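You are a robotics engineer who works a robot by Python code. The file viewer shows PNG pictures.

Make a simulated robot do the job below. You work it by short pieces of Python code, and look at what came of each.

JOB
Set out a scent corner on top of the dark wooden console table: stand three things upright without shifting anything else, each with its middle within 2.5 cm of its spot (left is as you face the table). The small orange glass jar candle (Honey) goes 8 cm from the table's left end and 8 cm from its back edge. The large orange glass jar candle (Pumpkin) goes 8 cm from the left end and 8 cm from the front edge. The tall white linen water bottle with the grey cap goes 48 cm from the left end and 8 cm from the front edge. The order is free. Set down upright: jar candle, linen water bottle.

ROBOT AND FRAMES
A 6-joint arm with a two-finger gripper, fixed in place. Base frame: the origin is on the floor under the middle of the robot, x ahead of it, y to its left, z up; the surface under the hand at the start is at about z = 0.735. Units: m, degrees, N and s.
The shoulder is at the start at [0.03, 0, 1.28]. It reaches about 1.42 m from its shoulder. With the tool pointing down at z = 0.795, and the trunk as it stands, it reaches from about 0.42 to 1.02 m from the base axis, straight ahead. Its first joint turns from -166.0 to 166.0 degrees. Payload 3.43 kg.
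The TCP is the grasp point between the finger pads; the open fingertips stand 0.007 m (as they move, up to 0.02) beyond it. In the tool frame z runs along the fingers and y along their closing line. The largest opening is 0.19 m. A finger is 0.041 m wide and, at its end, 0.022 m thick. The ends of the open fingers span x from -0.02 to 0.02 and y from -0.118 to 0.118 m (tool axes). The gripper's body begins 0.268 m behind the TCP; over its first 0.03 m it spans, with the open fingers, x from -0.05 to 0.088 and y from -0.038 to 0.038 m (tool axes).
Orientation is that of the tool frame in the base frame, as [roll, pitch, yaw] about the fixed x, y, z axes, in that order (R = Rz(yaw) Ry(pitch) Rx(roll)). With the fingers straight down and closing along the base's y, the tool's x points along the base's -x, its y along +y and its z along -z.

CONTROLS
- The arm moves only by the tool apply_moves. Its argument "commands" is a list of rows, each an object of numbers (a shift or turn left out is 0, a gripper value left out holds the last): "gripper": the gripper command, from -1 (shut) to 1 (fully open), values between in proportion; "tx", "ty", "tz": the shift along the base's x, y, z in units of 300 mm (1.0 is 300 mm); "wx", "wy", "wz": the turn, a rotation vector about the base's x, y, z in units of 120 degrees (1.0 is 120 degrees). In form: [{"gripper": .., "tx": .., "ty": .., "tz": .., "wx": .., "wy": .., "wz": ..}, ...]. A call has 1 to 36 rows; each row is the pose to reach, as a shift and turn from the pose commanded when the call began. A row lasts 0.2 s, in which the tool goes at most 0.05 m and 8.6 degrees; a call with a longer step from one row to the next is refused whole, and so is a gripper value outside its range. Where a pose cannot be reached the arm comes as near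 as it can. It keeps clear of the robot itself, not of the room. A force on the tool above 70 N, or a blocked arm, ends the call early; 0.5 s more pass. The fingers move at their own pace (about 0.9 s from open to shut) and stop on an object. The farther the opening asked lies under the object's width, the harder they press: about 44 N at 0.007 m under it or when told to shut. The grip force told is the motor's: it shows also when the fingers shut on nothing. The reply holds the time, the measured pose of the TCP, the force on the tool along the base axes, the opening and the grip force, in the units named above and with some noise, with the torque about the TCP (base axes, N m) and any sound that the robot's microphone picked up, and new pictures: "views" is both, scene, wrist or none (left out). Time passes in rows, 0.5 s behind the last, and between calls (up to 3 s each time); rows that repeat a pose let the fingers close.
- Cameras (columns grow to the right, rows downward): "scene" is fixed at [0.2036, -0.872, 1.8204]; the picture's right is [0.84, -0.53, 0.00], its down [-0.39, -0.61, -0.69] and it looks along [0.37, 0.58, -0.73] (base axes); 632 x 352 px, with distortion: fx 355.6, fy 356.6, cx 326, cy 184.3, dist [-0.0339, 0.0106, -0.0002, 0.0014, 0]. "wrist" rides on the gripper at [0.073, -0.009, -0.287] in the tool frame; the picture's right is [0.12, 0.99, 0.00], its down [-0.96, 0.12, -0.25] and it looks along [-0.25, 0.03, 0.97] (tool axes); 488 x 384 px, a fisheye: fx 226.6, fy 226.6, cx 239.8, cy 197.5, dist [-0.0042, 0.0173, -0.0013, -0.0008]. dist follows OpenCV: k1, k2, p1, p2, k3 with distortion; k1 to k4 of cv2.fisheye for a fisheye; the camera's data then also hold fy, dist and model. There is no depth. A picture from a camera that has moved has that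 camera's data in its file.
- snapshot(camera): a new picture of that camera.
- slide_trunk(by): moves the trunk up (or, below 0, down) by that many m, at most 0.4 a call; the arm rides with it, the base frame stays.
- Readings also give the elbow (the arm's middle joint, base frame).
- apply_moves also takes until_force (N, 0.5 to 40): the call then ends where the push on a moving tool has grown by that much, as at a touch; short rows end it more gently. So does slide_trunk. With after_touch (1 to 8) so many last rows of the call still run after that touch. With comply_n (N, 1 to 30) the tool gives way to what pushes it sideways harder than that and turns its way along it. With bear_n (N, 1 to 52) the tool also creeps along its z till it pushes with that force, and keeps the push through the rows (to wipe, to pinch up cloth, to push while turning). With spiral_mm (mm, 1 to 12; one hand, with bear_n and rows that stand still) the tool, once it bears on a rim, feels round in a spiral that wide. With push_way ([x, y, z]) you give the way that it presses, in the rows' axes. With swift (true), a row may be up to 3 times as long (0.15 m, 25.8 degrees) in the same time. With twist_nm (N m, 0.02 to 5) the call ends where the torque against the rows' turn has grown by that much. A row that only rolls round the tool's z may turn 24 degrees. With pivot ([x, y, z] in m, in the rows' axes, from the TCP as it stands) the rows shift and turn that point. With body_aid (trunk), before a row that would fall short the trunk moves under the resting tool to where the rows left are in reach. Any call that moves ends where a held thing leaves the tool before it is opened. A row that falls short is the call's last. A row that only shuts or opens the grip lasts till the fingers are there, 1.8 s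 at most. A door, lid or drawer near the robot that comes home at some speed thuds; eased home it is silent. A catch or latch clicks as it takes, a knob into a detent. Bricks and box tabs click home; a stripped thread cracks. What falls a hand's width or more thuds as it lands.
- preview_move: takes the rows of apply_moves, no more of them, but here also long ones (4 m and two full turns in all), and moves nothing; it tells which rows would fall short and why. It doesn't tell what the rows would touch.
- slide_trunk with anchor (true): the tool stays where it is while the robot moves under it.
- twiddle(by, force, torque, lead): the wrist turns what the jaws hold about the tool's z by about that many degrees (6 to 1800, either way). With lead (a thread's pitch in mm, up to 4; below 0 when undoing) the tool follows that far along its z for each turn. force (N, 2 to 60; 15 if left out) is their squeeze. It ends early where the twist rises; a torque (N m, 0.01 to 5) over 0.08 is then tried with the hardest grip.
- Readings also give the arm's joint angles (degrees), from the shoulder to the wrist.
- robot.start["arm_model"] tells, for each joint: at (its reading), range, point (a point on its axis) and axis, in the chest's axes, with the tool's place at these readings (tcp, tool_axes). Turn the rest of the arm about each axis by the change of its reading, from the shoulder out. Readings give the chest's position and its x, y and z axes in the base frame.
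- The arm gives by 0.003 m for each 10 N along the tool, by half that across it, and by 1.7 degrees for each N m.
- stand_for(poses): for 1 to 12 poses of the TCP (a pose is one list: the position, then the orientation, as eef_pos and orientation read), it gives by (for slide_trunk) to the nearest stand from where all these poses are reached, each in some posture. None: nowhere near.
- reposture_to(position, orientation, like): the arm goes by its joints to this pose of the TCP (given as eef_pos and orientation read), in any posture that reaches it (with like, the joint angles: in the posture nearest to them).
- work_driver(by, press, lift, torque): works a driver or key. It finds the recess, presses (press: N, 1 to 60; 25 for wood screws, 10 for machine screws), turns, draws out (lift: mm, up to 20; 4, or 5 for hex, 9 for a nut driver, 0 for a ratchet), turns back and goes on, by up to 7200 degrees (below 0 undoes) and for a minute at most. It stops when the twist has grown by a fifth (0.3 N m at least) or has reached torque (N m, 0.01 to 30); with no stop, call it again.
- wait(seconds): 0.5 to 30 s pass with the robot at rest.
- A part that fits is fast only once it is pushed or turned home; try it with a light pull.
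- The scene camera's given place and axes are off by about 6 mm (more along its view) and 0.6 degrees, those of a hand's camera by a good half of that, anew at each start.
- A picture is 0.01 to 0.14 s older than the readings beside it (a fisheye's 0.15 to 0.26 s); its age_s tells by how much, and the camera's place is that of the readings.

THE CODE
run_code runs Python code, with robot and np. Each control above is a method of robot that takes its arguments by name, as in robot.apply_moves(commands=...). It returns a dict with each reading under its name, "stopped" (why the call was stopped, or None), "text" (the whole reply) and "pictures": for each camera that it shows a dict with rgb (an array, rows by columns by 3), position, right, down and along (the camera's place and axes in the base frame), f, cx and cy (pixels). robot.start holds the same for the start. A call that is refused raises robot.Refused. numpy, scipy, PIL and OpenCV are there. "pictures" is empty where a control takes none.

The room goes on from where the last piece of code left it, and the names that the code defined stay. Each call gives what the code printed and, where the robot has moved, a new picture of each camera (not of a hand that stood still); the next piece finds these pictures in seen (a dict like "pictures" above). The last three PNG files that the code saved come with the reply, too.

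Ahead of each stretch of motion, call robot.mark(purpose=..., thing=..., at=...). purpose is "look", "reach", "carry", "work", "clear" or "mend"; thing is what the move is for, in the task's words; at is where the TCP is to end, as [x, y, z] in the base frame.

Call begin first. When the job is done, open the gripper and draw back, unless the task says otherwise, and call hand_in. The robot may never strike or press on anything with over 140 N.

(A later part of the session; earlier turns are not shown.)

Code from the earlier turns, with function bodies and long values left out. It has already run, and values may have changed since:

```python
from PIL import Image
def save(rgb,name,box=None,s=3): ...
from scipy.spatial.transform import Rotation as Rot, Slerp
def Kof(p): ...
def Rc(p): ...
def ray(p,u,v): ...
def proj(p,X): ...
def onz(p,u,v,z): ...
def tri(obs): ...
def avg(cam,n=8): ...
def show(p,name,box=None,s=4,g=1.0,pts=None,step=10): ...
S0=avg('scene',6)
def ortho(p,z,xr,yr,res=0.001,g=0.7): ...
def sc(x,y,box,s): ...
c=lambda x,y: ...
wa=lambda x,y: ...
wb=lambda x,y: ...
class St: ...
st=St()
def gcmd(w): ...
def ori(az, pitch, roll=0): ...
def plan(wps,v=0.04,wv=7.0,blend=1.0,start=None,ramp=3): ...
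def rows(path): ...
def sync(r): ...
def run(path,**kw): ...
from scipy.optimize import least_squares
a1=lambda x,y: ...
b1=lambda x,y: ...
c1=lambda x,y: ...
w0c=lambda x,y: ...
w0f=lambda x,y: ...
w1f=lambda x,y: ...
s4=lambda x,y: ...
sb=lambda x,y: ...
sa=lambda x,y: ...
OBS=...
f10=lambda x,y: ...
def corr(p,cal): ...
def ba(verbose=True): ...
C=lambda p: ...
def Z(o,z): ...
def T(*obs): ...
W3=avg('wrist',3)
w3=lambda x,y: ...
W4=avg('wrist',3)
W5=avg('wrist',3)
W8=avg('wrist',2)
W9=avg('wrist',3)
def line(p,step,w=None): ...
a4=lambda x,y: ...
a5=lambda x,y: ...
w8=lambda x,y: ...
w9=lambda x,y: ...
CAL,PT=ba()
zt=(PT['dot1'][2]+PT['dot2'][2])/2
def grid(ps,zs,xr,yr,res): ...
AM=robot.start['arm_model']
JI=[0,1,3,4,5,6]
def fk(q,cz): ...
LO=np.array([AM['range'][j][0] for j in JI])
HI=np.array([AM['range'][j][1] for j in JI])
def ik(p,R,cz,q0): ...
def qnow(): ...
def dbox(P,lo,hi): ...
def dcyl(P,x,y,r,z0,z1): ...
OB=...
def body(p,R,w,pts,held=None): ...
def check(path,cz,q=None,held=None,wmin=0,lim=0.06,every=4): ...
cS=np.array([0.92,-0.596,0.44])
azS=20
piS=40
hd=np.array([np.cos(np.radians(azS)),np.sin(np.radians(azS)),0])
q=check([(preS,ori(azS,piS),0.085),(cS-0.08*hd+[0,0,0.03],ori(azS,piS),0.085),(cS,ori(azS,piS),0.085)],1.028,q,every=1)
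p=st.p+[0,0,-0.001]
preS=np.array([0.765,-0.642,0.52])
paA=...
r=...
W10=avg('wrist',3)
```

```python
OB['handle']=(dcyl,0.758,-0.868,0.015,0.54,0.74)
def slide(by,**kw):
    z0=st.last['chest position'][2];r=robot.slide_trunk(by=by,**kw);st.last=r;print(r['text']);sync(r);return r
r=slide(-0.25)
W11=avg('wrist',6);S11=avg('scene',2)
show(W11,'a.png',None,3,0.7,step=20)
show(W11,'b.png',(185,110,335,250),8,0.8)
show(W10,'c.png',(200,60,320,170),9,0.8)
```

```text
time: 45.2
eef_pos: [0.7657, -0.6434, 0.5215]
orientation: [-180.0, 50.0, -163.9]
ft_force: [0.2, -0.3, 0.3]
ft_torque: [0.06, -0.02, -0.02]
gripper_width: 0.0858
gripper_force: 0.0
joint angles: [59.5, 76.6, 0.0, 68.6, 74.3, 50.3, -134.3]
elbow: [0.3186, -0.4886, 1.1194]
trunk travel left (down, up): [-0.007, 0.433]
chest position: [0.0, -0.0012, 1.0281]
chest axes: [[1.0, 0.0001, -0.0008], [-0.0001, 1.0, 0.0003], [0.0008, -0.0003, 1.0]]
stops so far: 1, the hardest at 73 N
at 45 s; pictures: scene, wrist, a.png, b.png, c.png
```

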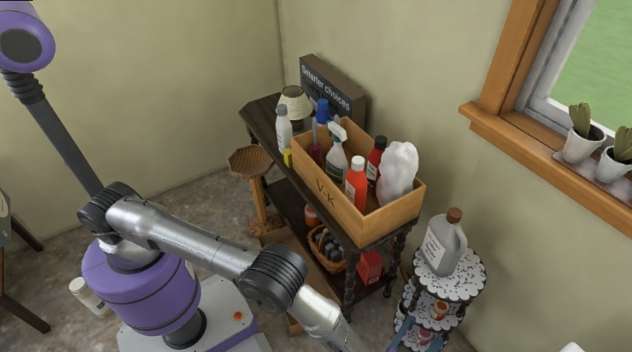

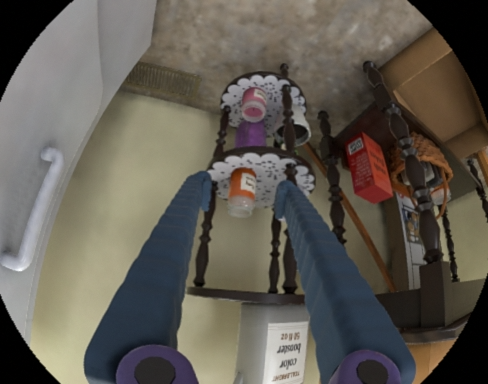

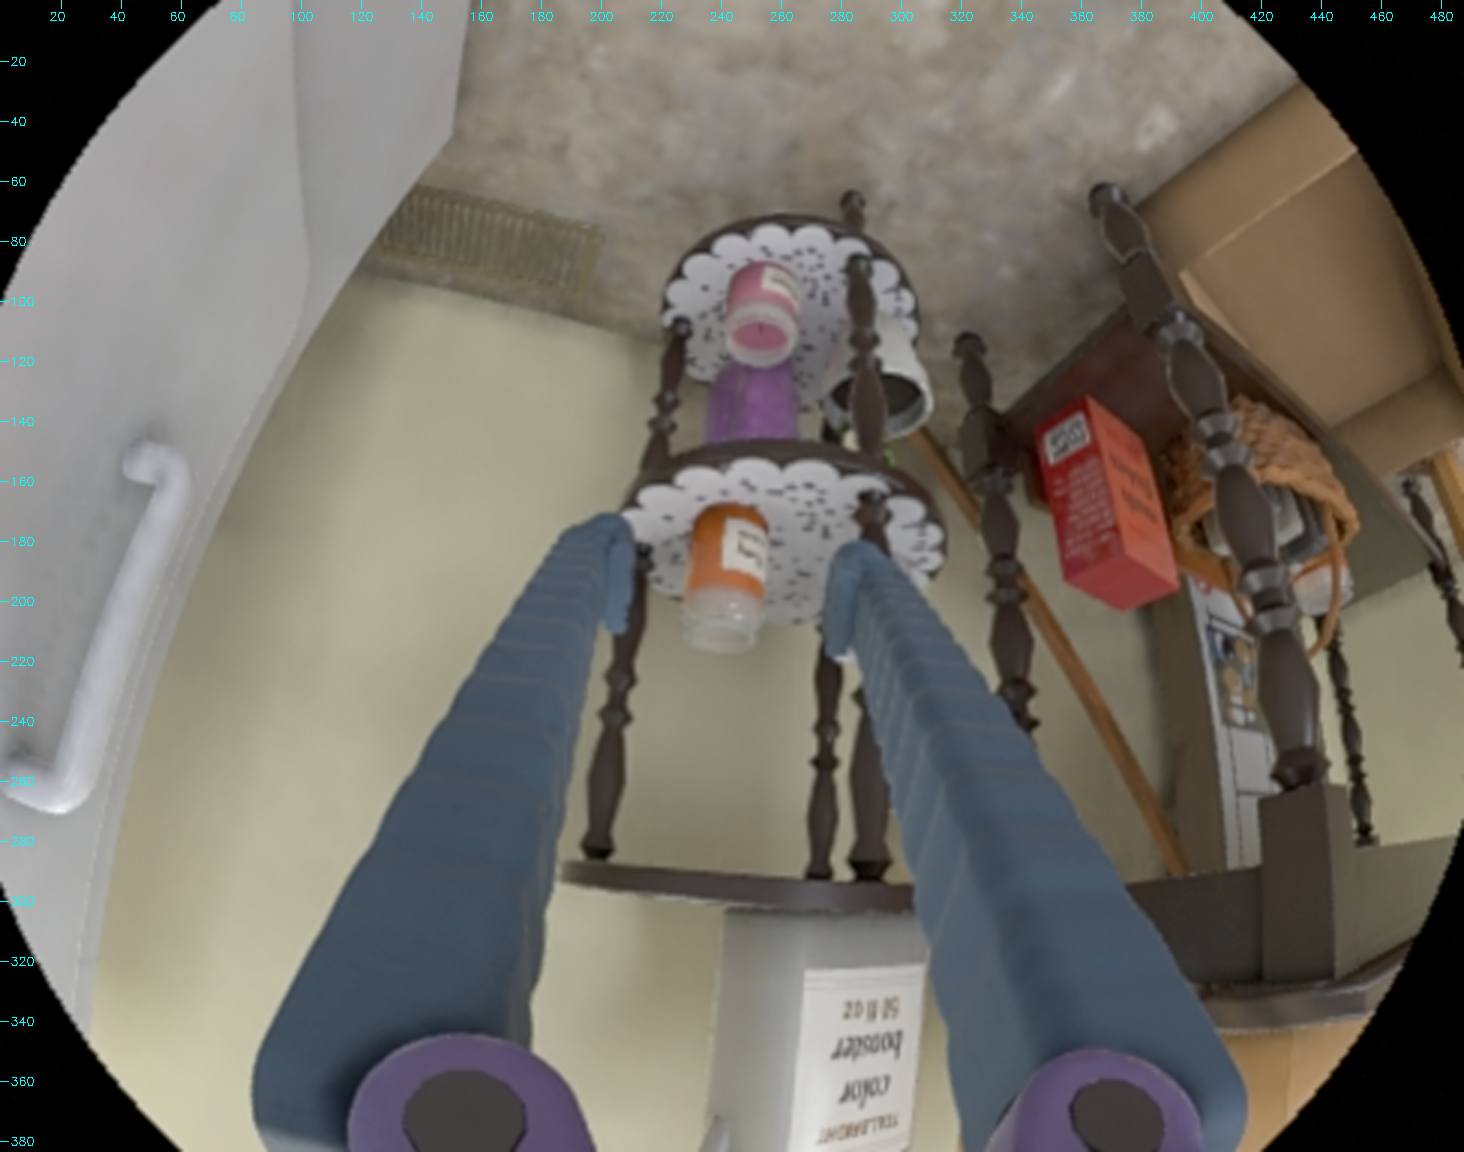

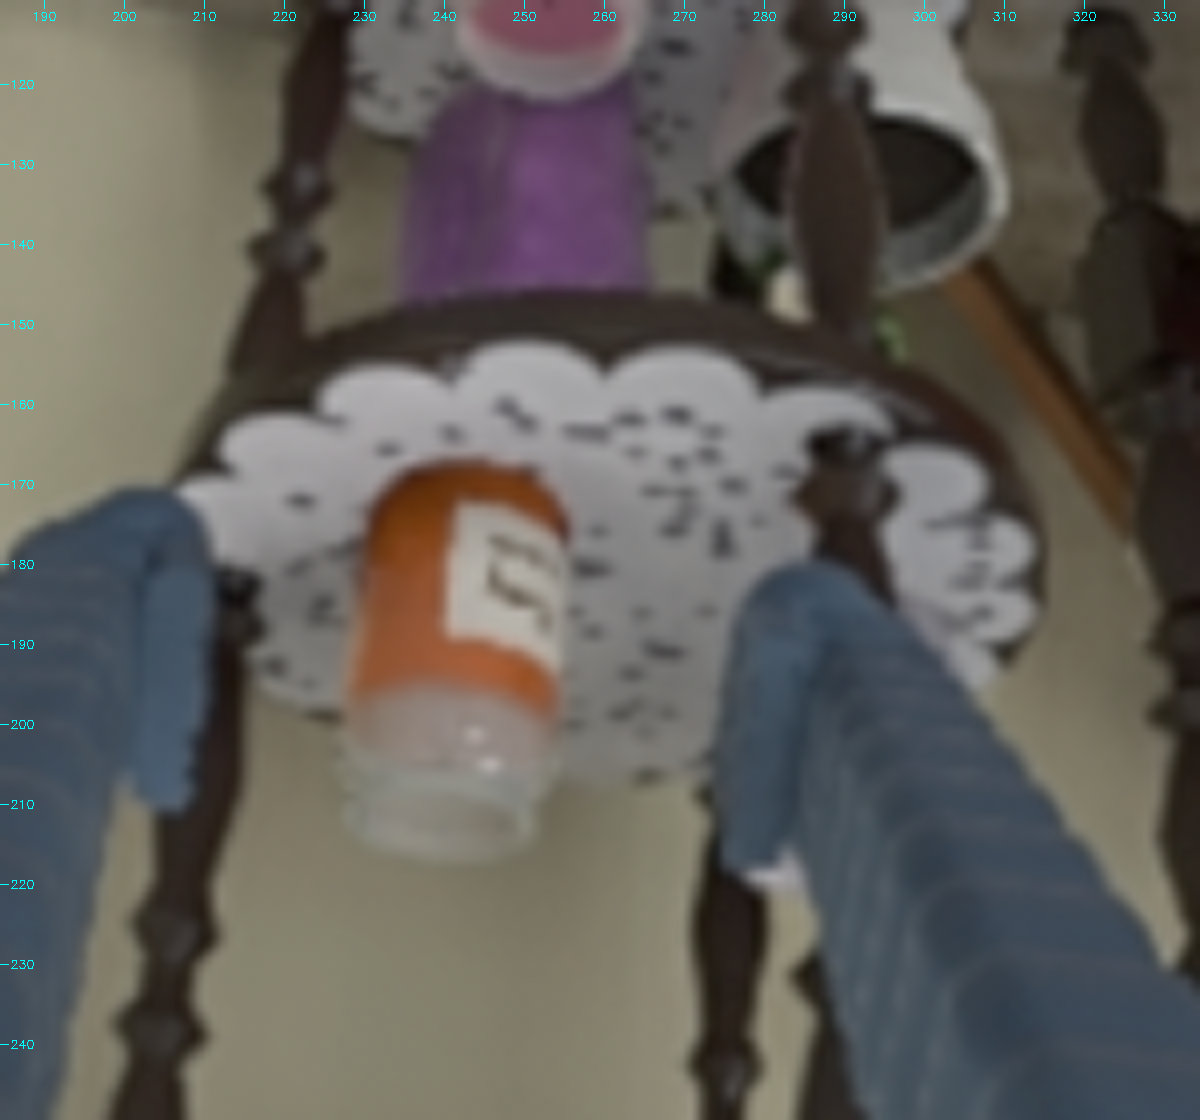

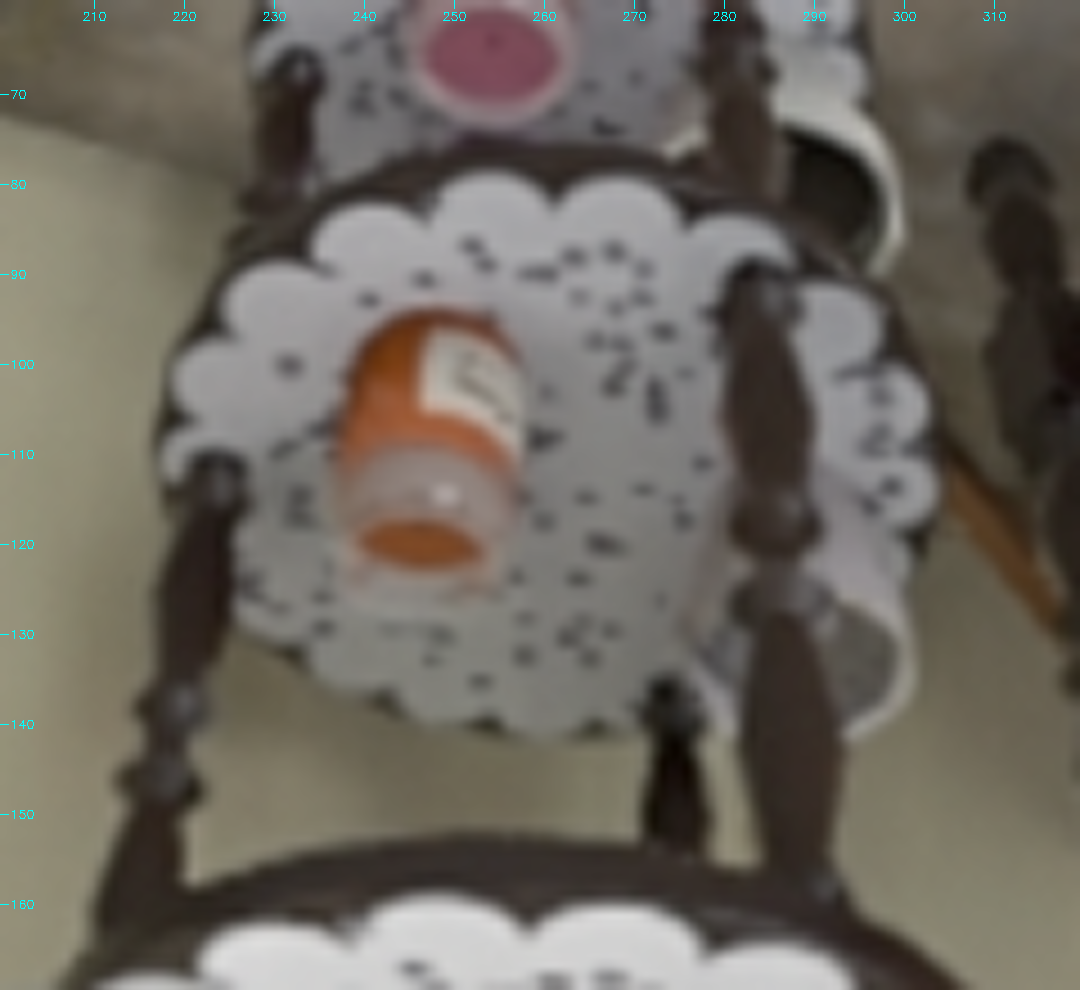

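```python
b11=lambda x,y:(W11,)+sc(x,y,(185,110),8)
c10=lambda x,y:(W10,)+sc(x,y,(200,60),9)
w10=lambda x,y:(W10,)+sc(x,y,(0,0),3)
w11=lambda x,y:(W11,)+sc(x,y,(0,0),3)
del OBS['dot2']
OBS['mdot1']=[b11(300,500),c10(289,365),sa(503,1006)]
OBS['mdot2']=[b11(388,449),c10(369,299),sa(432,1024)]
OBS['mdot3']=[b11(452,434),c10(423,280),sa(393,1018)]
OBS['mdot4']=[b11(678,415),c10(614,252)]
OBS['rimS']=[b11(441,820),c10(421,562),sa(459,877)]
OBS['post1']=[b11(845,447),c10(757,283),sa(212,922)]
OBS['post2']=[b11(232,585),c10(219,470),sa(596,962)]
OBS['juglab2']+=[w10(816,780)];OBS['crateFR']+=[w10(1284,877)]
OBS['redbox1']=[w10(1031,256),w11(1087,396),sb(895,930)]
OBS['redbox2']=[w10(1077,400),w11(1140,590),sb(916,770)]
CAL,PT=ba()
z2=np.mean([PT['mdot%d'%i][2] for i in(1,2,3,4)]);print(z2)
def circ(c,r,z,n=24): return [[c[0]+r*np.cos(a),c[1]+r*np.sin(a),z] for a in np.arange(n)*2*np.pi/n]
print('near base',Z(b11(470,459),z2),Z(c10(440,308),z2),Z(sa(420,1004),z2))
cc=PT['rimS'];pts=circ(cc,0.027,z2)+circ(cc,0.027,z2+0.06)+circ(cc,0.023,cc[2])
show(W11,'b.png',(185,140,335,250),8,0.8,pts=proj(C(W11),pts));show(W10,'c.png',(200,60,320,170),9,0.8,pts=proj(C(W10),pts));show(S0,'a.png',(400,280,480,340),12,0.8,pts=proj(C(S0),pts))
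```

```text
tblFL [0.6551 0.6988 0.7351] [0.6 0.  0.6]
tblL [0.7333 0.7526 0.7342] [0.3 0.1 0.1]
tblFR [ 0.6524 -0.316   0.7338] [0.3 0.2]
crateFL [0.6874 0.1621 0.9046] [0.3 0.5 1.2]
crateFR [ 0.6896 -0.3347  0.9039] [0.6 0.8 1.  1.2 1.3]
crateBL [0.9664 0.1665 0.9043] [0.6 1.1 0.4 0.2]
crateBR [ 0.9678 -0.3336  0.9045] [0.3 0.4 0.5]
whitecap [ 0.7813 -0.1728  0.9965] [0.7 0.4]
blackcap [ 0.898  -0.1432  1.0165] [0. 0.]
lamp [0.8392 0.4088 0.9439] [0.1 0.  0.4 0.2]
yel [0.6857 0.1949 0.8144] [0.4 1.4 1.2]
greycap [ 0.759  -0.2721  0.986 ] [0.2 0.1]
bluecap [0.8804 0.2184 0.9771] [0.8 0.1 0.2]
estop [ 0.2261 -0.0778  0.2467] [0.1 0.4 0.4 0.2 0.5]
scrFL [0.2302 0.1292 0.2408] [0.2 0.  0.4 0.6]
scrFR [ 0.2302 -0.1271  0.2411] [0.2 0.1 0.4 0.4]
scrML [0.0054 0.13   0.2404] [0.1 0.3 0.5]
scrMR [ 0.0054 -0.128   0.2413] [0.2 0.6]
boxFR [ 0.4198 -0.2046  0.1223] [0.5 0.4 0.1 0.6 0.2]
boxFL [0.5096 0.3545 0.1276] [1.1 0.3 0.6 0.3]
signFL [1.0398 0.702  0.9292] [0.1 0.1]
signFR [1.0414 0.226  0.9238] [0.5 0.6 1.2 1.8]
stoolF [0.4815 0.4672 0.5698] [0.5 0.7]
stoolL [0.5804 0.6108 0.5785] [0.1 0.1]
stoolFR [0.5357 0.3862 0.5674] [0.4 0.6]
wash1 [ 0.153  -0.9324  0.0345] [0.1 0.1]
juglab [ 0.8836 -0.5341  0.6967] [0.1 1.  0.8 1.3]
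juglab2 [ 0.8855 -0.5321  0.8254] [0.2 0.3 0.4 0.3 0.1]
jugcap [ 0.9346 -0.4891  0.9404] [0.5 0.1 0.4]
dot1 [ 0.8938 -0.5859  0.6566] [0.2 0.4 1.2]
wash2 [ 0.8986 -0.9454  0.0116] [1.6 0.4 0.5]
mdot1 [ 0.9404 -0.6366  0.388 ] [0.2 0.8 0.2]
mdot2 [ 0.9029 -0.6233  0.3894] [0.3 0.8 0.2]
mdot3 [ 0.8887 -0.6104  0.3893] [0.3 1.  0.3]
mdot4 [ 0.8544 -0.5628  0.3889] [0.4 0.9]
rimS [ 0.9197 -0.5937  0.482 ] [0.3 0.7 0.3]
post1 [ 0.8433 -0.521   0.3915] [0.6 0.6 0.2]
post2 [ 0.9954 -0.6442  0.3891] [1.  0.5 0.5]
redbox1 [ 0.8353 -0.2515  0.1743] [0.7 0.9 0.2]
redbox2 [ 0.8169 -0.2678  0.4097] [9.7 0.4 0.4]
known [0.3736 1.1398]
known [0.4168 1.3956]
cal [-0.0036  0.0051  0.0014 -0.0007 -0.0003  0.0077  0.0031  0.0001  0.0017  0.0047 -0.0005  0.0055]
0.38890385136038874
near base [ 0.8977 -0.6015  0.3889] [ 0.8988 -0.6037  0.3889] [ 0.9046 -0.6121  0.3889]
at 45 s; pictures: b.png, c.png, a.png
```

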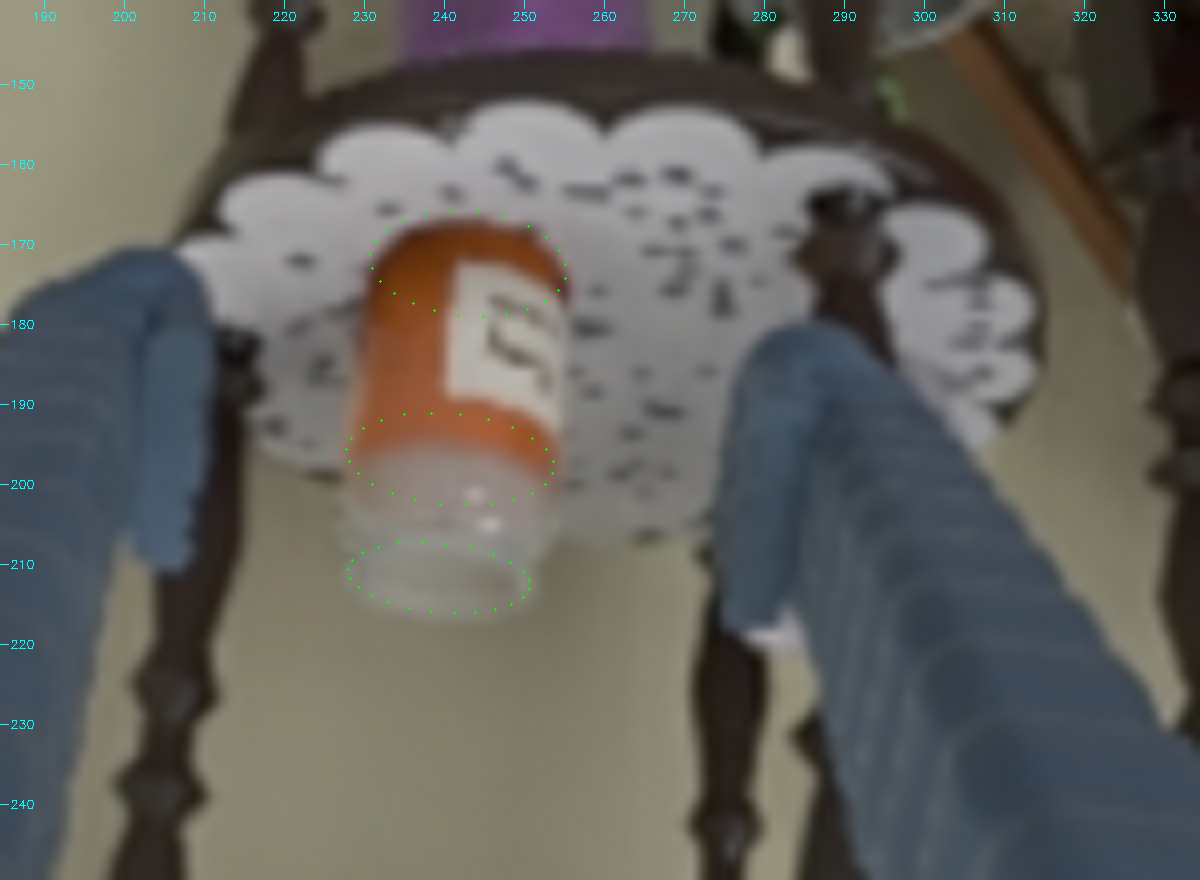

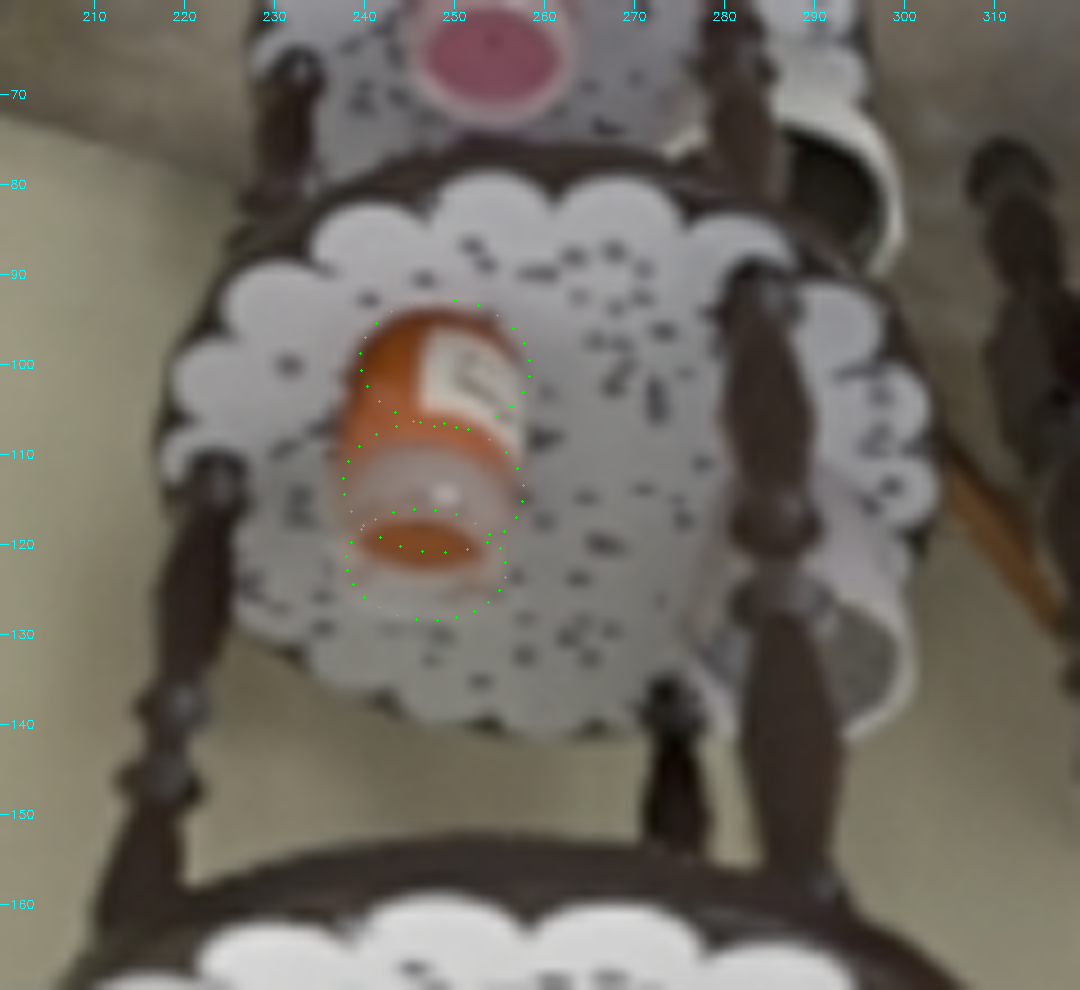

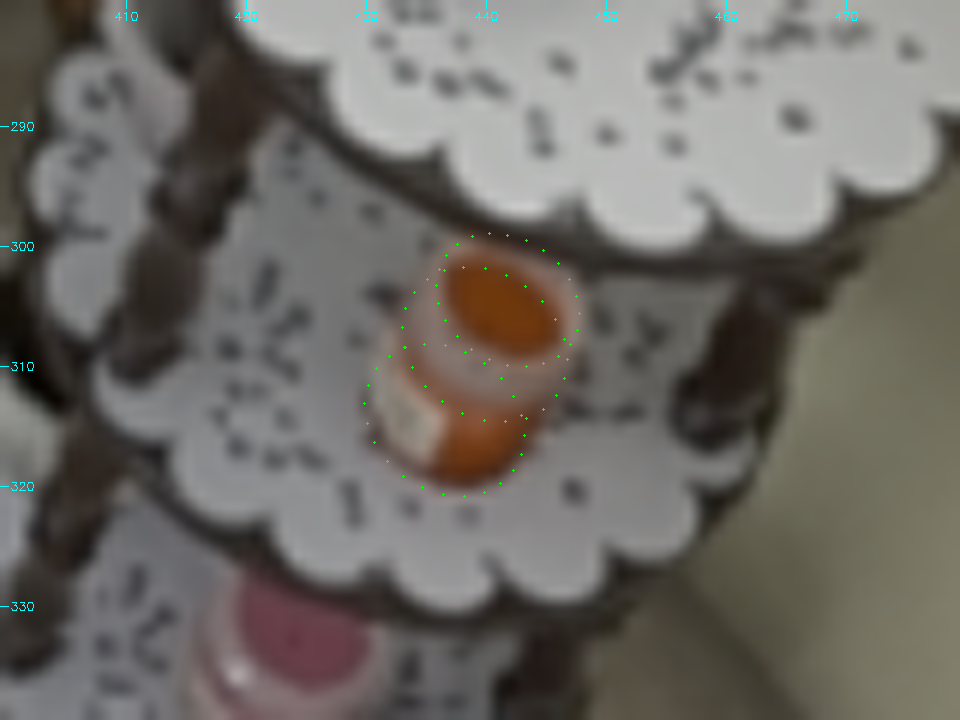

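```python
del OBS['redbox2']
OB['post1']=(dcyl,0.843,-0.521,0.016,0,0.65);OB['cup']=(dcyl,0.93,-0.47,0.045,0.39,0.47)
print('cup',Z(c10(800,672),0.45),Z(a4(790,420),0.45),Z(c10(800,672),0.47),Z(a4(790,420),0.47))
cS=np.array([0.9205,-0.594,0.44]);RS=ori(20,40)
mid=cS-0.06*hd+[0,0,0.022]
pa=plan([(cS-0.12*hd+[0,0,0.055],RS,0.08),(mid,RS,None)],v=0.025,blend=0.5,ramp=2)
q=check(pa+[(cS,RS,0.08)],1.028)
r=run(pa)
W12=avg('wrist',4)
pts=circ(cS,0.0275,z2)+circ(cS,0.023,cc[2])
show(W12,'b.png',(165,130,335,270),7,0.8,pts=proj(C(W12),pts))
```

```text
cup [ 0.9396 -0.4566  0.45  ] [ 0.92   -0.4572  0.45  ] [ 0.9209 -0.4684  0.47  ] [ 0.9143 -0.4531  0.47  ]
0 [ 0.772 -0.642  0.517] [  59.   78.   67.   73.   51. -133.] err 0.0
4 [ 0.845 -0.622  0.473] [  55.   86.   52.   69.   52. -125.] err 0.0
7 [ 0.92  -0.594  0.44 ] [  50.   93.   39.   67.   51. -116.] err 0.0
{'tier2': (0.025, 'finger', 7), 'post1': (0.015, 'finger', 6), 'post2': (0.019, 'finger', 7), 'cup': (0.016, 'finger', 7)} max dq 10.1
time: 47.1
eef_pos: [0.8639, -0.614, 0.4623]
orientation: [-180.0, 49.8, -159.9]
ft_force: [1.0, -0.7, 0.1]
ft_torque: [-0.03, -0.01, -0.06]
gripper_width: 0.0803
gripper_force: 0.1
joint angles: [53.4, 87.1, 0.0, 49.6, 68.7, 51.8, -123.1]
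elbow: [0.3718, -0.4616, 1.015]
joints allow a turn about the tool's z of: [290.0, -50.0]
trunk travel left (down, up): [-0.007, 0.433]
chest position: [-0.0001, -0.001, 1.028]
chest axes: [[1.0, 0.0, -0.0007], [0.0, 1.0, 0.0001], [0.0007, -0.0001, 1.0]]
stops so far: 1, the hardest at 73 N
at 47 s; pictures: scene, wrist, b.png
```

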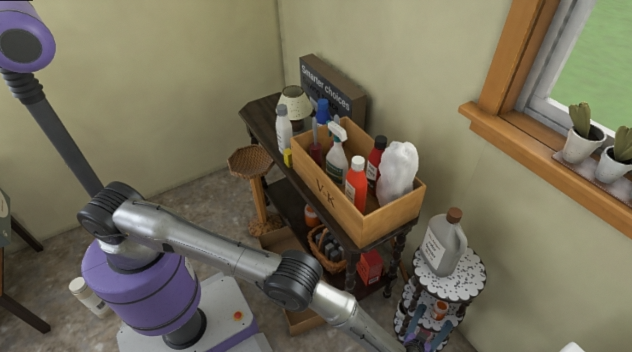

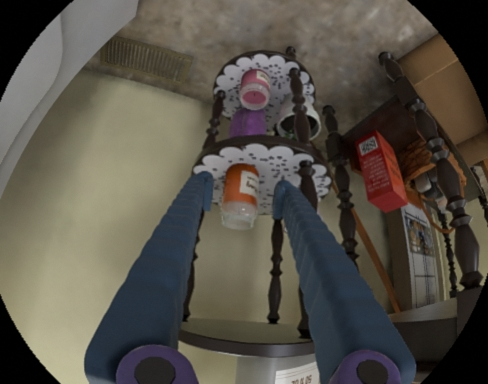

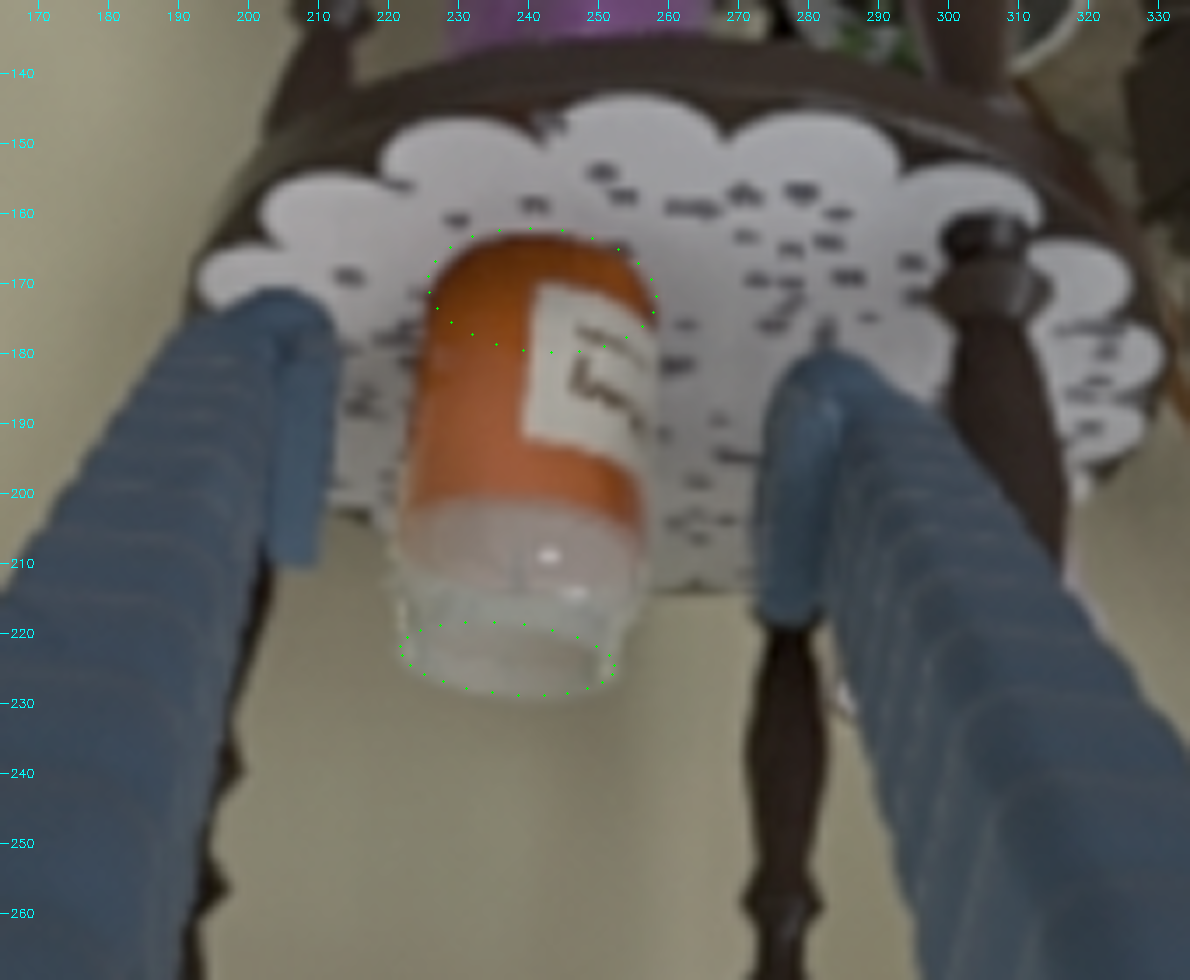

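```python
print(proj(C(W12),st.last['eef_pos']))
lat=np.array([-hd[1],hd[0],0])
g=cS-0.0025*lat+0.003*hd
r=run(line(g,0.01),until_force=6)
if not r['stopped']:
    r=run([(st.p,st.R,0.0)]);gS=np.array(r['eef_pos'])
    W13=avg('wrist',2)
    if 0.048<r['gripper_width']<0.06:
        robot.mark(purpose='carry',thing='small orange glass jar candle (Honey)',at=[0.914,0.671,0.786])
        r=run(plan([(st.p+[0,0,0.022]-0.004*hd,None,None)],v=0.012,blend=0,ramp=1))
W14=avg('wrist',3)
show(W13,'a.png',(165,130,335,270),6,0.8);show(W14,'b.png',(165,130,335,270),6,0.8)
```

```text
[[241.6284 194.4486]]
time: 51.0
eef_pos: [0.9236, -0.5945, 0.4358]
orientation: [-179.9, 49.8, -160.0]
ft_force: [-0.1, -0.3, 0.1]
ft_torque: [-0.01, 0.01, 0.01]
gripper_width: 0.0803
gripper_force: 0.0
joint angles: [49.7, 93.1, 0.0, 37.6, 66.2, 51.6, -114.9]
elbow: [0.3922, -0.4324, 0.9496]
joints allow a turn about the tool's z of: [280.0, -50.0]
trunk travel left (down, up): [-0.007, 0.433]
chest position: [0.0002, -0.001, 1.028]
chest axes: [[1.0, 0.0, -0.0009], [0.0, 1.0, 0.0001], [0.0009, -0.0001, 1.0]]
stops so far: 1, the hardest at 73 N
time: 52.0
eef_pos: [0.9256, -0.5947, 0.4383]
orientation: [179.9, 49.7, -160.1]
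ft_force: [-0.9, 0.1, -0.2]
mean force: [-0.38, 0.1, 0.07]
ft_torque: [0.02, -0.03, -0.01]
gripper_width: 0.0549
gripper_force: 43.1
joint angles: [49.7, 93.0, 0.0, 37.7, 66.1, 51.5, -114.7]
elbow: [0.3982, -0.4312, 0.9531]
joints allow a turn about the tool's z of: [280.0, -50.0]
trunk travel left (down, up): [-0.007, 0.433]
chest position: [0.0001, -0.001, 1.028]
chest axes: [[1.0, 0.0, -0.0009], [0.0, 1.0, 0.0001], [0.0009, -0.0001, 1.0]]
stops so far: 1, the hardest at 73 N
time: 53.1
eef_pos: [0.9211, -0.5974, 0.4596]
orientation: [180.0, 49.7, -160.0]
ft_force: [0.2, -0.1, -2.1]
ft_torque: [0.03, 0.06, 0.04]
gripper_width: 0.0549
gripper_force: 43.7
joint angles: [49.9, 90.2, 0.0, 41.5, 66.7, 51.2, -116.0]
elbow: [0.3975, -0.4344, 0.9826]
joints allow a turn about the tool's z of: [290.0, -50.0]
trunk travel left (down, up): [-0.007, 0.433]
chest position: [0.0003, -0.0011, 1.028]
chest axes: [[1.0, 0.0, -0.0011], [0.0, 1.0, 0.0002], [0.0011, -0.0002, 1.0]]
stops so far: 1, the hardest at 73 N
at 53 s; pictures: scene, wrist, a.png, b.png
```

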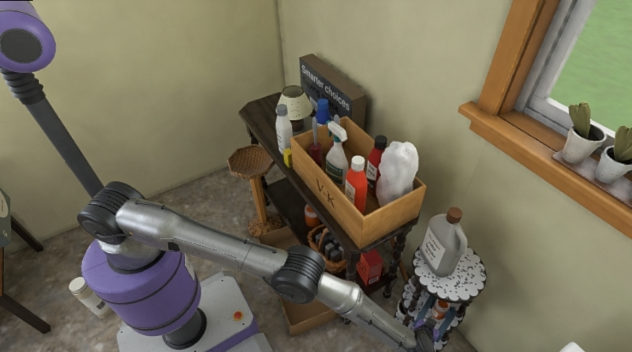

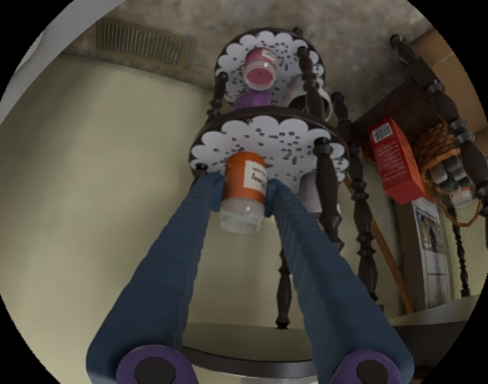

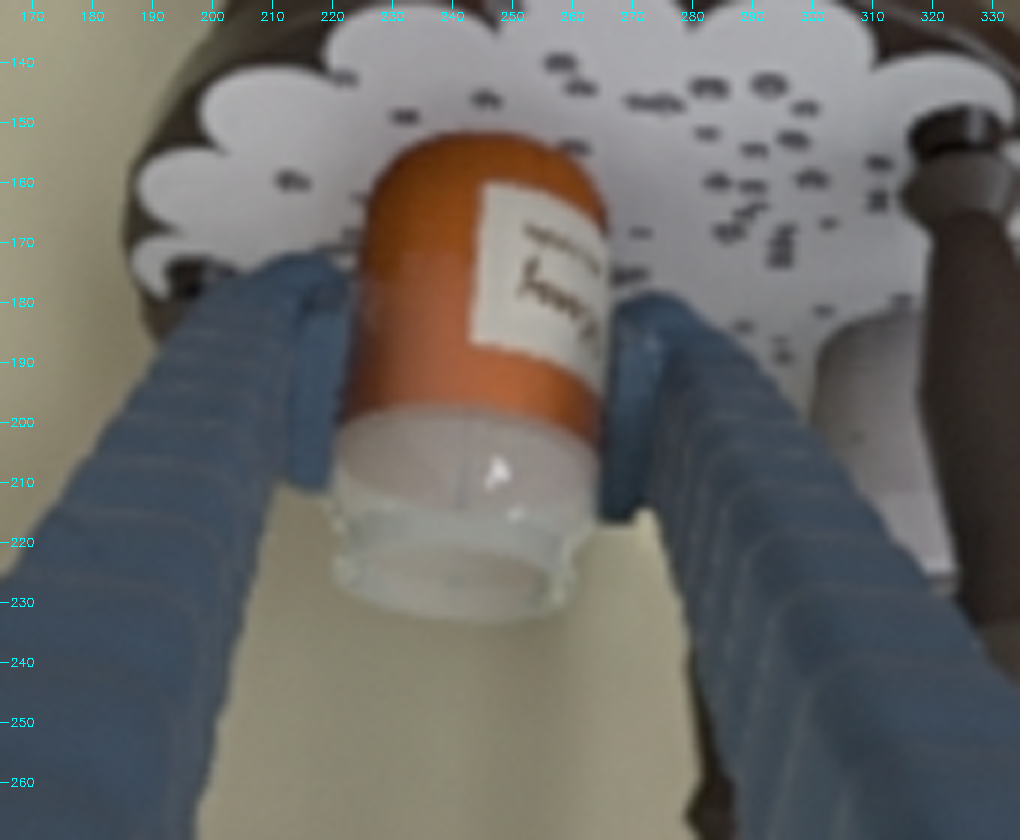

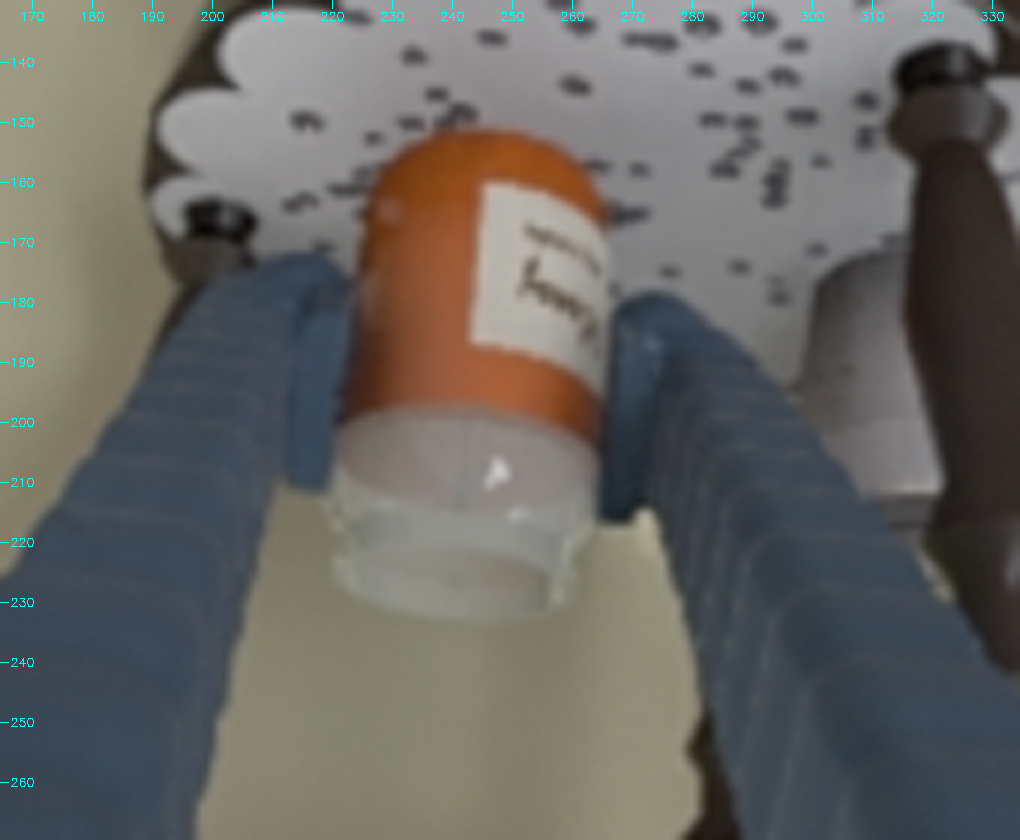

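```python
CAL,PT=ba(False)
OB['cup']=(dcyl,0.925,-0.46,0.04,0.39,0.47)
azP=12;hP=np.array([np.cos(np.radians(azP)),np.sin(np.radians(azP)),0])
tS=np.array([0.914,0.671,0.784])+0.004*hP
paB=plan([(st.p-0.07*hd+[0,0,0.015],None,None,0.025),((0.765,-0.648,0.52),ori(18,40),None,0.03),((0.70,-0.62,0.72),ori(3,40),None),((0.69,-0.52,1.0),ori(-14,40),None),((0.72,-0.36,1.14),ori(-16,40),None),((0.77,0,1.17),ori(0,40),None),((0.76,0.38,1.12),ori(16,40),None),((0.83,0.64,0.99),ori(14,40),None),(tS+[-0.008,0,0.09],ori(azP,40),None),(tS+[0,0,0.025],None,None,0.025)],v=0.04,blend=1.2,ramp=3)
print(len(paB));q=check(paB,1.028,held=(0.033,(-0.025,0,0.025)),wmin=0.055,every=3)
print(robot.preview_move(commands=rows(paB[1::2]))['text'])
```

```text
cal [-0.0034  0.0049  0.0017 -0.0009 -0.0005  0.0077  0.0031  0.0003  0.002   0.0046 -0.0005  0.0053]
60
0 [ 0.915 -0.599  0.463] [  50.   90.   42.   67.   51. -117.] err 0.0
3 [ 0.862 -0.617  0.477] [  54.   86.   51.   69.   52. -123.] err 0.0
6 [ 0.789 -0.639  0.514] [  58.   79.   63.   71.   52. -131.] err 0.0
9 [ 0.739 -0.636  0.602] [  60.   67.   81.   79.   48. -138.] err 0.0
12 [ 0.706 -0.617  0.715] [  61.   53.   98.   88.   44. -141.] err 0.0
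15 [ 0.696 -0.582  0.827] [  58.   40.  109.   94.   39. -137.] err 0.0
18 [ 0.693 -0.541  0.939] [  54.   27.  115.   94.   32. -127.] err 0.0
21 [ 0.698 -0.477  1.035] [  48.   16.  118.   87.   25. -110.] err 0.0
24 [ 0.714 -0.388  1.111] [ 39.   6. 119.  69.  19. -84.] err 0.0
27 [ 0.731 -0.281  1.146] [ 28.   1. 120.  52.  16. -62.] err 0.0
30 [ 0.747 -0.163  1.156] [ 17.  -2. 122.  36.  13. -42.] err 0.0
33 [ 0.763 -0.045  1.165] [  5.  -3. 122.  10.  11. -12.] err 0.0
36 [0.768 0.074 1.16 ] [ -8.  -2. 121. -19.  11.  21.] err 0.0
39 [0.765 0.192 1.145] [-19.   1. 121. -44.  12.  51.] err 0.0
42 [0.762 0.311 1.129] [-29.   6. 117. -58.  15.  67.] err 0.0
45 [0.773 0.423 1.097] [-38.  13. 112. -68.  18.  81.] err 0.0
48 [0.8   0.527 1.046] [-44.  24. 103. -73.  23.  91.] err 0.0
51 [0.832 0.622 0.989] [-48.  35.  91. -71.  27.  92.] err 0.0
54 [0.888 0.663 0.903] [-47.  46.  82. -74.  27.  96.] err 0.0
57 [0.915 0.672 0.828] [-47.  53.  78. -80.  26. 103.] err 0.0
59 [0.918 0.672 0.809] [-46.  54.  78. -83.  26. 106.] err 0.0
{'top': (0.016, 'held', 59), 'stuff': (0.042, 'held', 25), 'lamp': (0.047, 'held', 48), 'tier3': (0.055, 'finger', 0), 'tier2': (0.015, 'held', 0), 'post1': (0.029, 'finger', 1), 'post2': (0.03, 'finger', 0), 'cup': (0.046, 'finger', 0)} max dq 11.3
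would fall short: row 23, 24, 25, 26, 27, 28, 29, 30 (row 23: the arm would meet the robot's body; short by 0.052 m and 1.0 degrees; another posture of the arm reaches the last pose; with body_aid the robot looks for a place from which the rows are in reach)
at 53 s; pictures: scene, wrist
```

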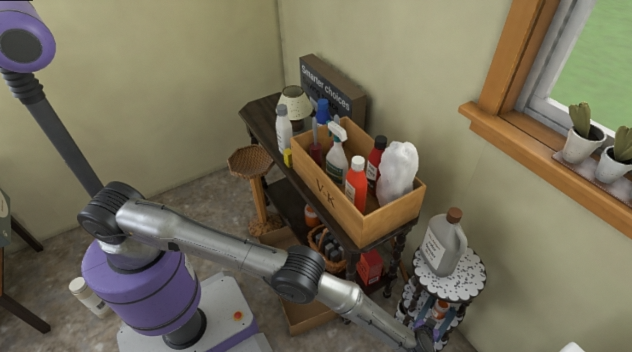

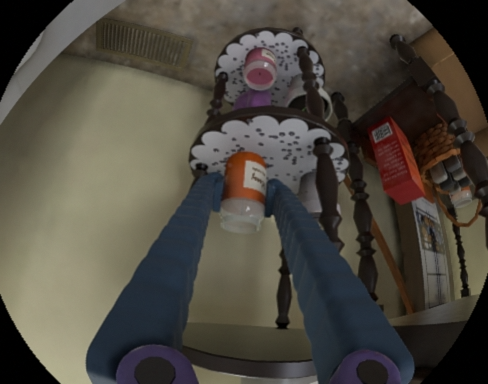

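```python
paB=plan([(st.p-0.07*hd+[0,0,0.015],None,None,0.025),((0.765,-0.648,0.52),ori(18,40),None,0.03),((0.71,-0.63,0.72),ori(3,40),None),((0.72,-0.55,1.02),ori(-14,40),None),((0.77,-0.38,1.16),ori(-16,40),None),((0.85,0,1.16),ori(0,40),None),((0.86,0.38,1.10),ori(14,40),None),((0.89,0.64,1.0),ori(14,40),None),(tS+[-0.004,0,0.09],ori(azP,40),None),(tS+[0,0,0.025],None,None,0.025)],v=0.04,blend=1.2,ramp=3)
print(len(paB));q=check(paB,1.028,held=(0.033,(-0.025,0,0.025)),wmin=0.055,every=3)
print(robot.preview_move(commands=rows(paB[1::2]))['text'])
```

```text
61
0 [ 0.915 -0.599  0.463] [  50.   90.   42.   67.   51. -117.] err 0.0
3 [ 0.863 -0.617  0.477] [  54.   86.   51.   69.   52. -123.] err 0.0
6 [ 0.79  -0.639  0.513] [  58.   79.   63.   71.   52. -130.] err 0.0
9 [ 0.743 -0.641  0.6  ] [  60.   68.   80.   78.   48. -137.] err 0.0
12 [ 0.717 -0.628  0.713] [  60.   54.   95.   87.   44. -138.] err 0.0
15 [ 0.714 -0.601  0.828] [  58.   42.  104.   91.   39. -133.] err 0.0
18 [ 0.718 -0.57   0.941] [  54.   30.  109.   89.   33. -121.] err 0.0
21 [ 0.729 -0.519  1.041] [  48.   20.  111.   79.   26. -102.] err 0.0
24 [ 0.754 -0.433  1.115] [ 40.  12. 111.  63.  21. -78.] err 0.0
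27 [ 0.78  -0.332  1.158] [ 30.   7. 112.  45.  18. -54.] err 0.0
30 [ 0.804 -0.217  1.16 ] [ 20.   5. 114.  35.  14. -41.] err 0.0
33 [ 0.829 -0.102  1.16 ] [  9.   5. 114.  18.  12. -21.] err 0.0
36 [0.848 0.014 1.156] [ -1.   6. 113.  -4.  11.   4.] err 0.0
39 [0.853 0.131 1.139] [-12.   8. 113. -29.  11.  33.] err 0.0
42 [0.857 0.248 1.121] [-21.  12. 110. -47.  12.  54.] err 0.0
45 [0.861 0.364 1.1  ] [-29.  17. 105. -56.  15.  66.] err 0.0
48 [0.871 0.475 1.063] [-37.  25.  98. -63.  19.  77.] err 0.0
51 [0.884 0.583 1.02 ] [-43.  34.  88. -63.  25.  80.] err 0.0
54 [0.901 0.652 0.943] [-46.  44.  80. -67.  27.  87.] err 0.0
57 [0.915 0.671 0.847] [-46.  51.  78. -77.  26. 100.] err 0.0
60 [0.918 0.672 0.809] [-46.  54.  78. -83.  26. 106.] err 0.0
{'top': (0.016, 'held', 60), 'stuff': (0.041, 'held', 39), 'lamp': (0.046, 'held', 50), 'tier3': (0.055, 'finger', 0), 'tier2': (0.015, 'held', 0), 'post1': (0.029, 'finger', 2), 'post2': (0.03, 'finger', 0), 'cup': (0.046, 'finger', 0)} max dq 9.9
every row is in reach
at 53 s; pictures: scene, wrist
```

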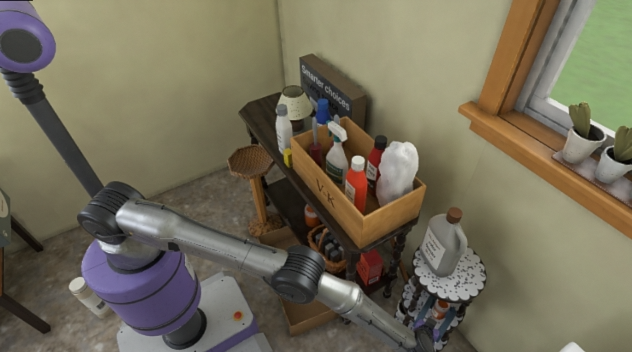

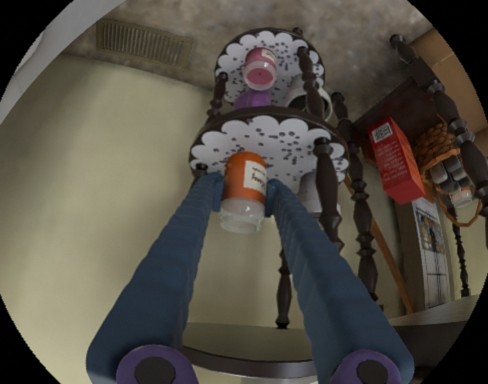

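```python
p1=plan([(st.p-0.07*hd+[0,0,0.015],None,None,0.025),((0.765,-0.648,0.52),ori(18,40),None,0.03),((0.71,-0.63,0.72),ori(3,40),None),((0.72,-0.55,1.02),ori(-14,40),None),((0.77,-0.38,1.165),ori(-16,40),None)],v=0.042,blend=1.2,ramp=3)
p2=plan([((0.85,0,1.175),ori(0,40),None),((0.86,0.38,1.11),ori(14,40),None),((0.89,0.64,1.01),ori(14,40),None),(tS+[-0.004,0,0.09],ori(azP,40),None),(tS+[0,0,0.025],None,None,0.025)],v=0.042,blend=1.2,ramp=3,start=p1[-1])
print(len(p1),len(p2))
r=run(p1)
if not r['stopped'] and r['gripper_width']>0.05:
    t=robot.preview_move(commands=rows(p2[:36]))['text'];print(t)
    if t.startswith('every'): r=run(p2)
W15=avg('wrist',4);S15=avg('scene',3)
show(W15,'a.png',None,3,0.7,step=20)
show(S15,'b.png',(205,50,355,190),7,0.7)
Image.fromarray(ortho(C(W15),0.735,(0.55,1.1),(0.15,0.9),0.0007)).save('c.png')
```

```text
28 35
time: 59.7
eef_pos: [0.7675, -0.3798, 1.1638]
orientation: [-179.9, 50.1, 164.1]
ft_force: [0.2, -0.6, -1.5]
ft_torque: [0.02, 0.03, 0.01]
gripper_width: 0.0549
gripper_force: 43.8
joint angles: [34.0, 7.3, 0.0, 110.0, 45.2, 19.5, -55.4]
elbow: [0.1262, -0.0678, 1.5868]
joints allow a turn about the tool's z of: [230.0, -120.0]
trunk travel left (down, up): [-0.007, 0.433]
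chest position: [-0.0002, -0.001, 1.028]
chest axes: [[1.0, 0.0, -0.0006], [0.0, 1.0, 0.0001], [0.0006, -0.0001, 1.0]]
stops so far: 1, the hardest at 73 N
every row is in reach
time: 67.9
eef_pos: [0.9196, 0.6739, 0.8093]
orientation: [179.9, 50.0, -168.2]
ft_force: [0.5, -0.2, -2.0]
ft_torque: [0.01, -0.01, 0.02]
gripper_width: 0.0549
gripper_force: 43.8
joint angles: [-46.5, 53.9, 0.0, 77.6, -81.5, 26.1, 104.5]
elbow: [0.3682, 0.3543, 1.3308]
joints allow a turn about the tool's z of: [70.0, -280.0]
trunk travel left (down, up): [-0.007, 0.433]
chest position: [0.0001, 0.001, 1.0288]
chest axes: [[1.0, 0.0, -0.001], [0.0, 1.0, -0.0003], [0.001, 0.0003, 1.0]]
stops so far: 1, the hardest at 73 N
at 68 s; pictures: scene, wrist, a.png, b.png, c.png
```

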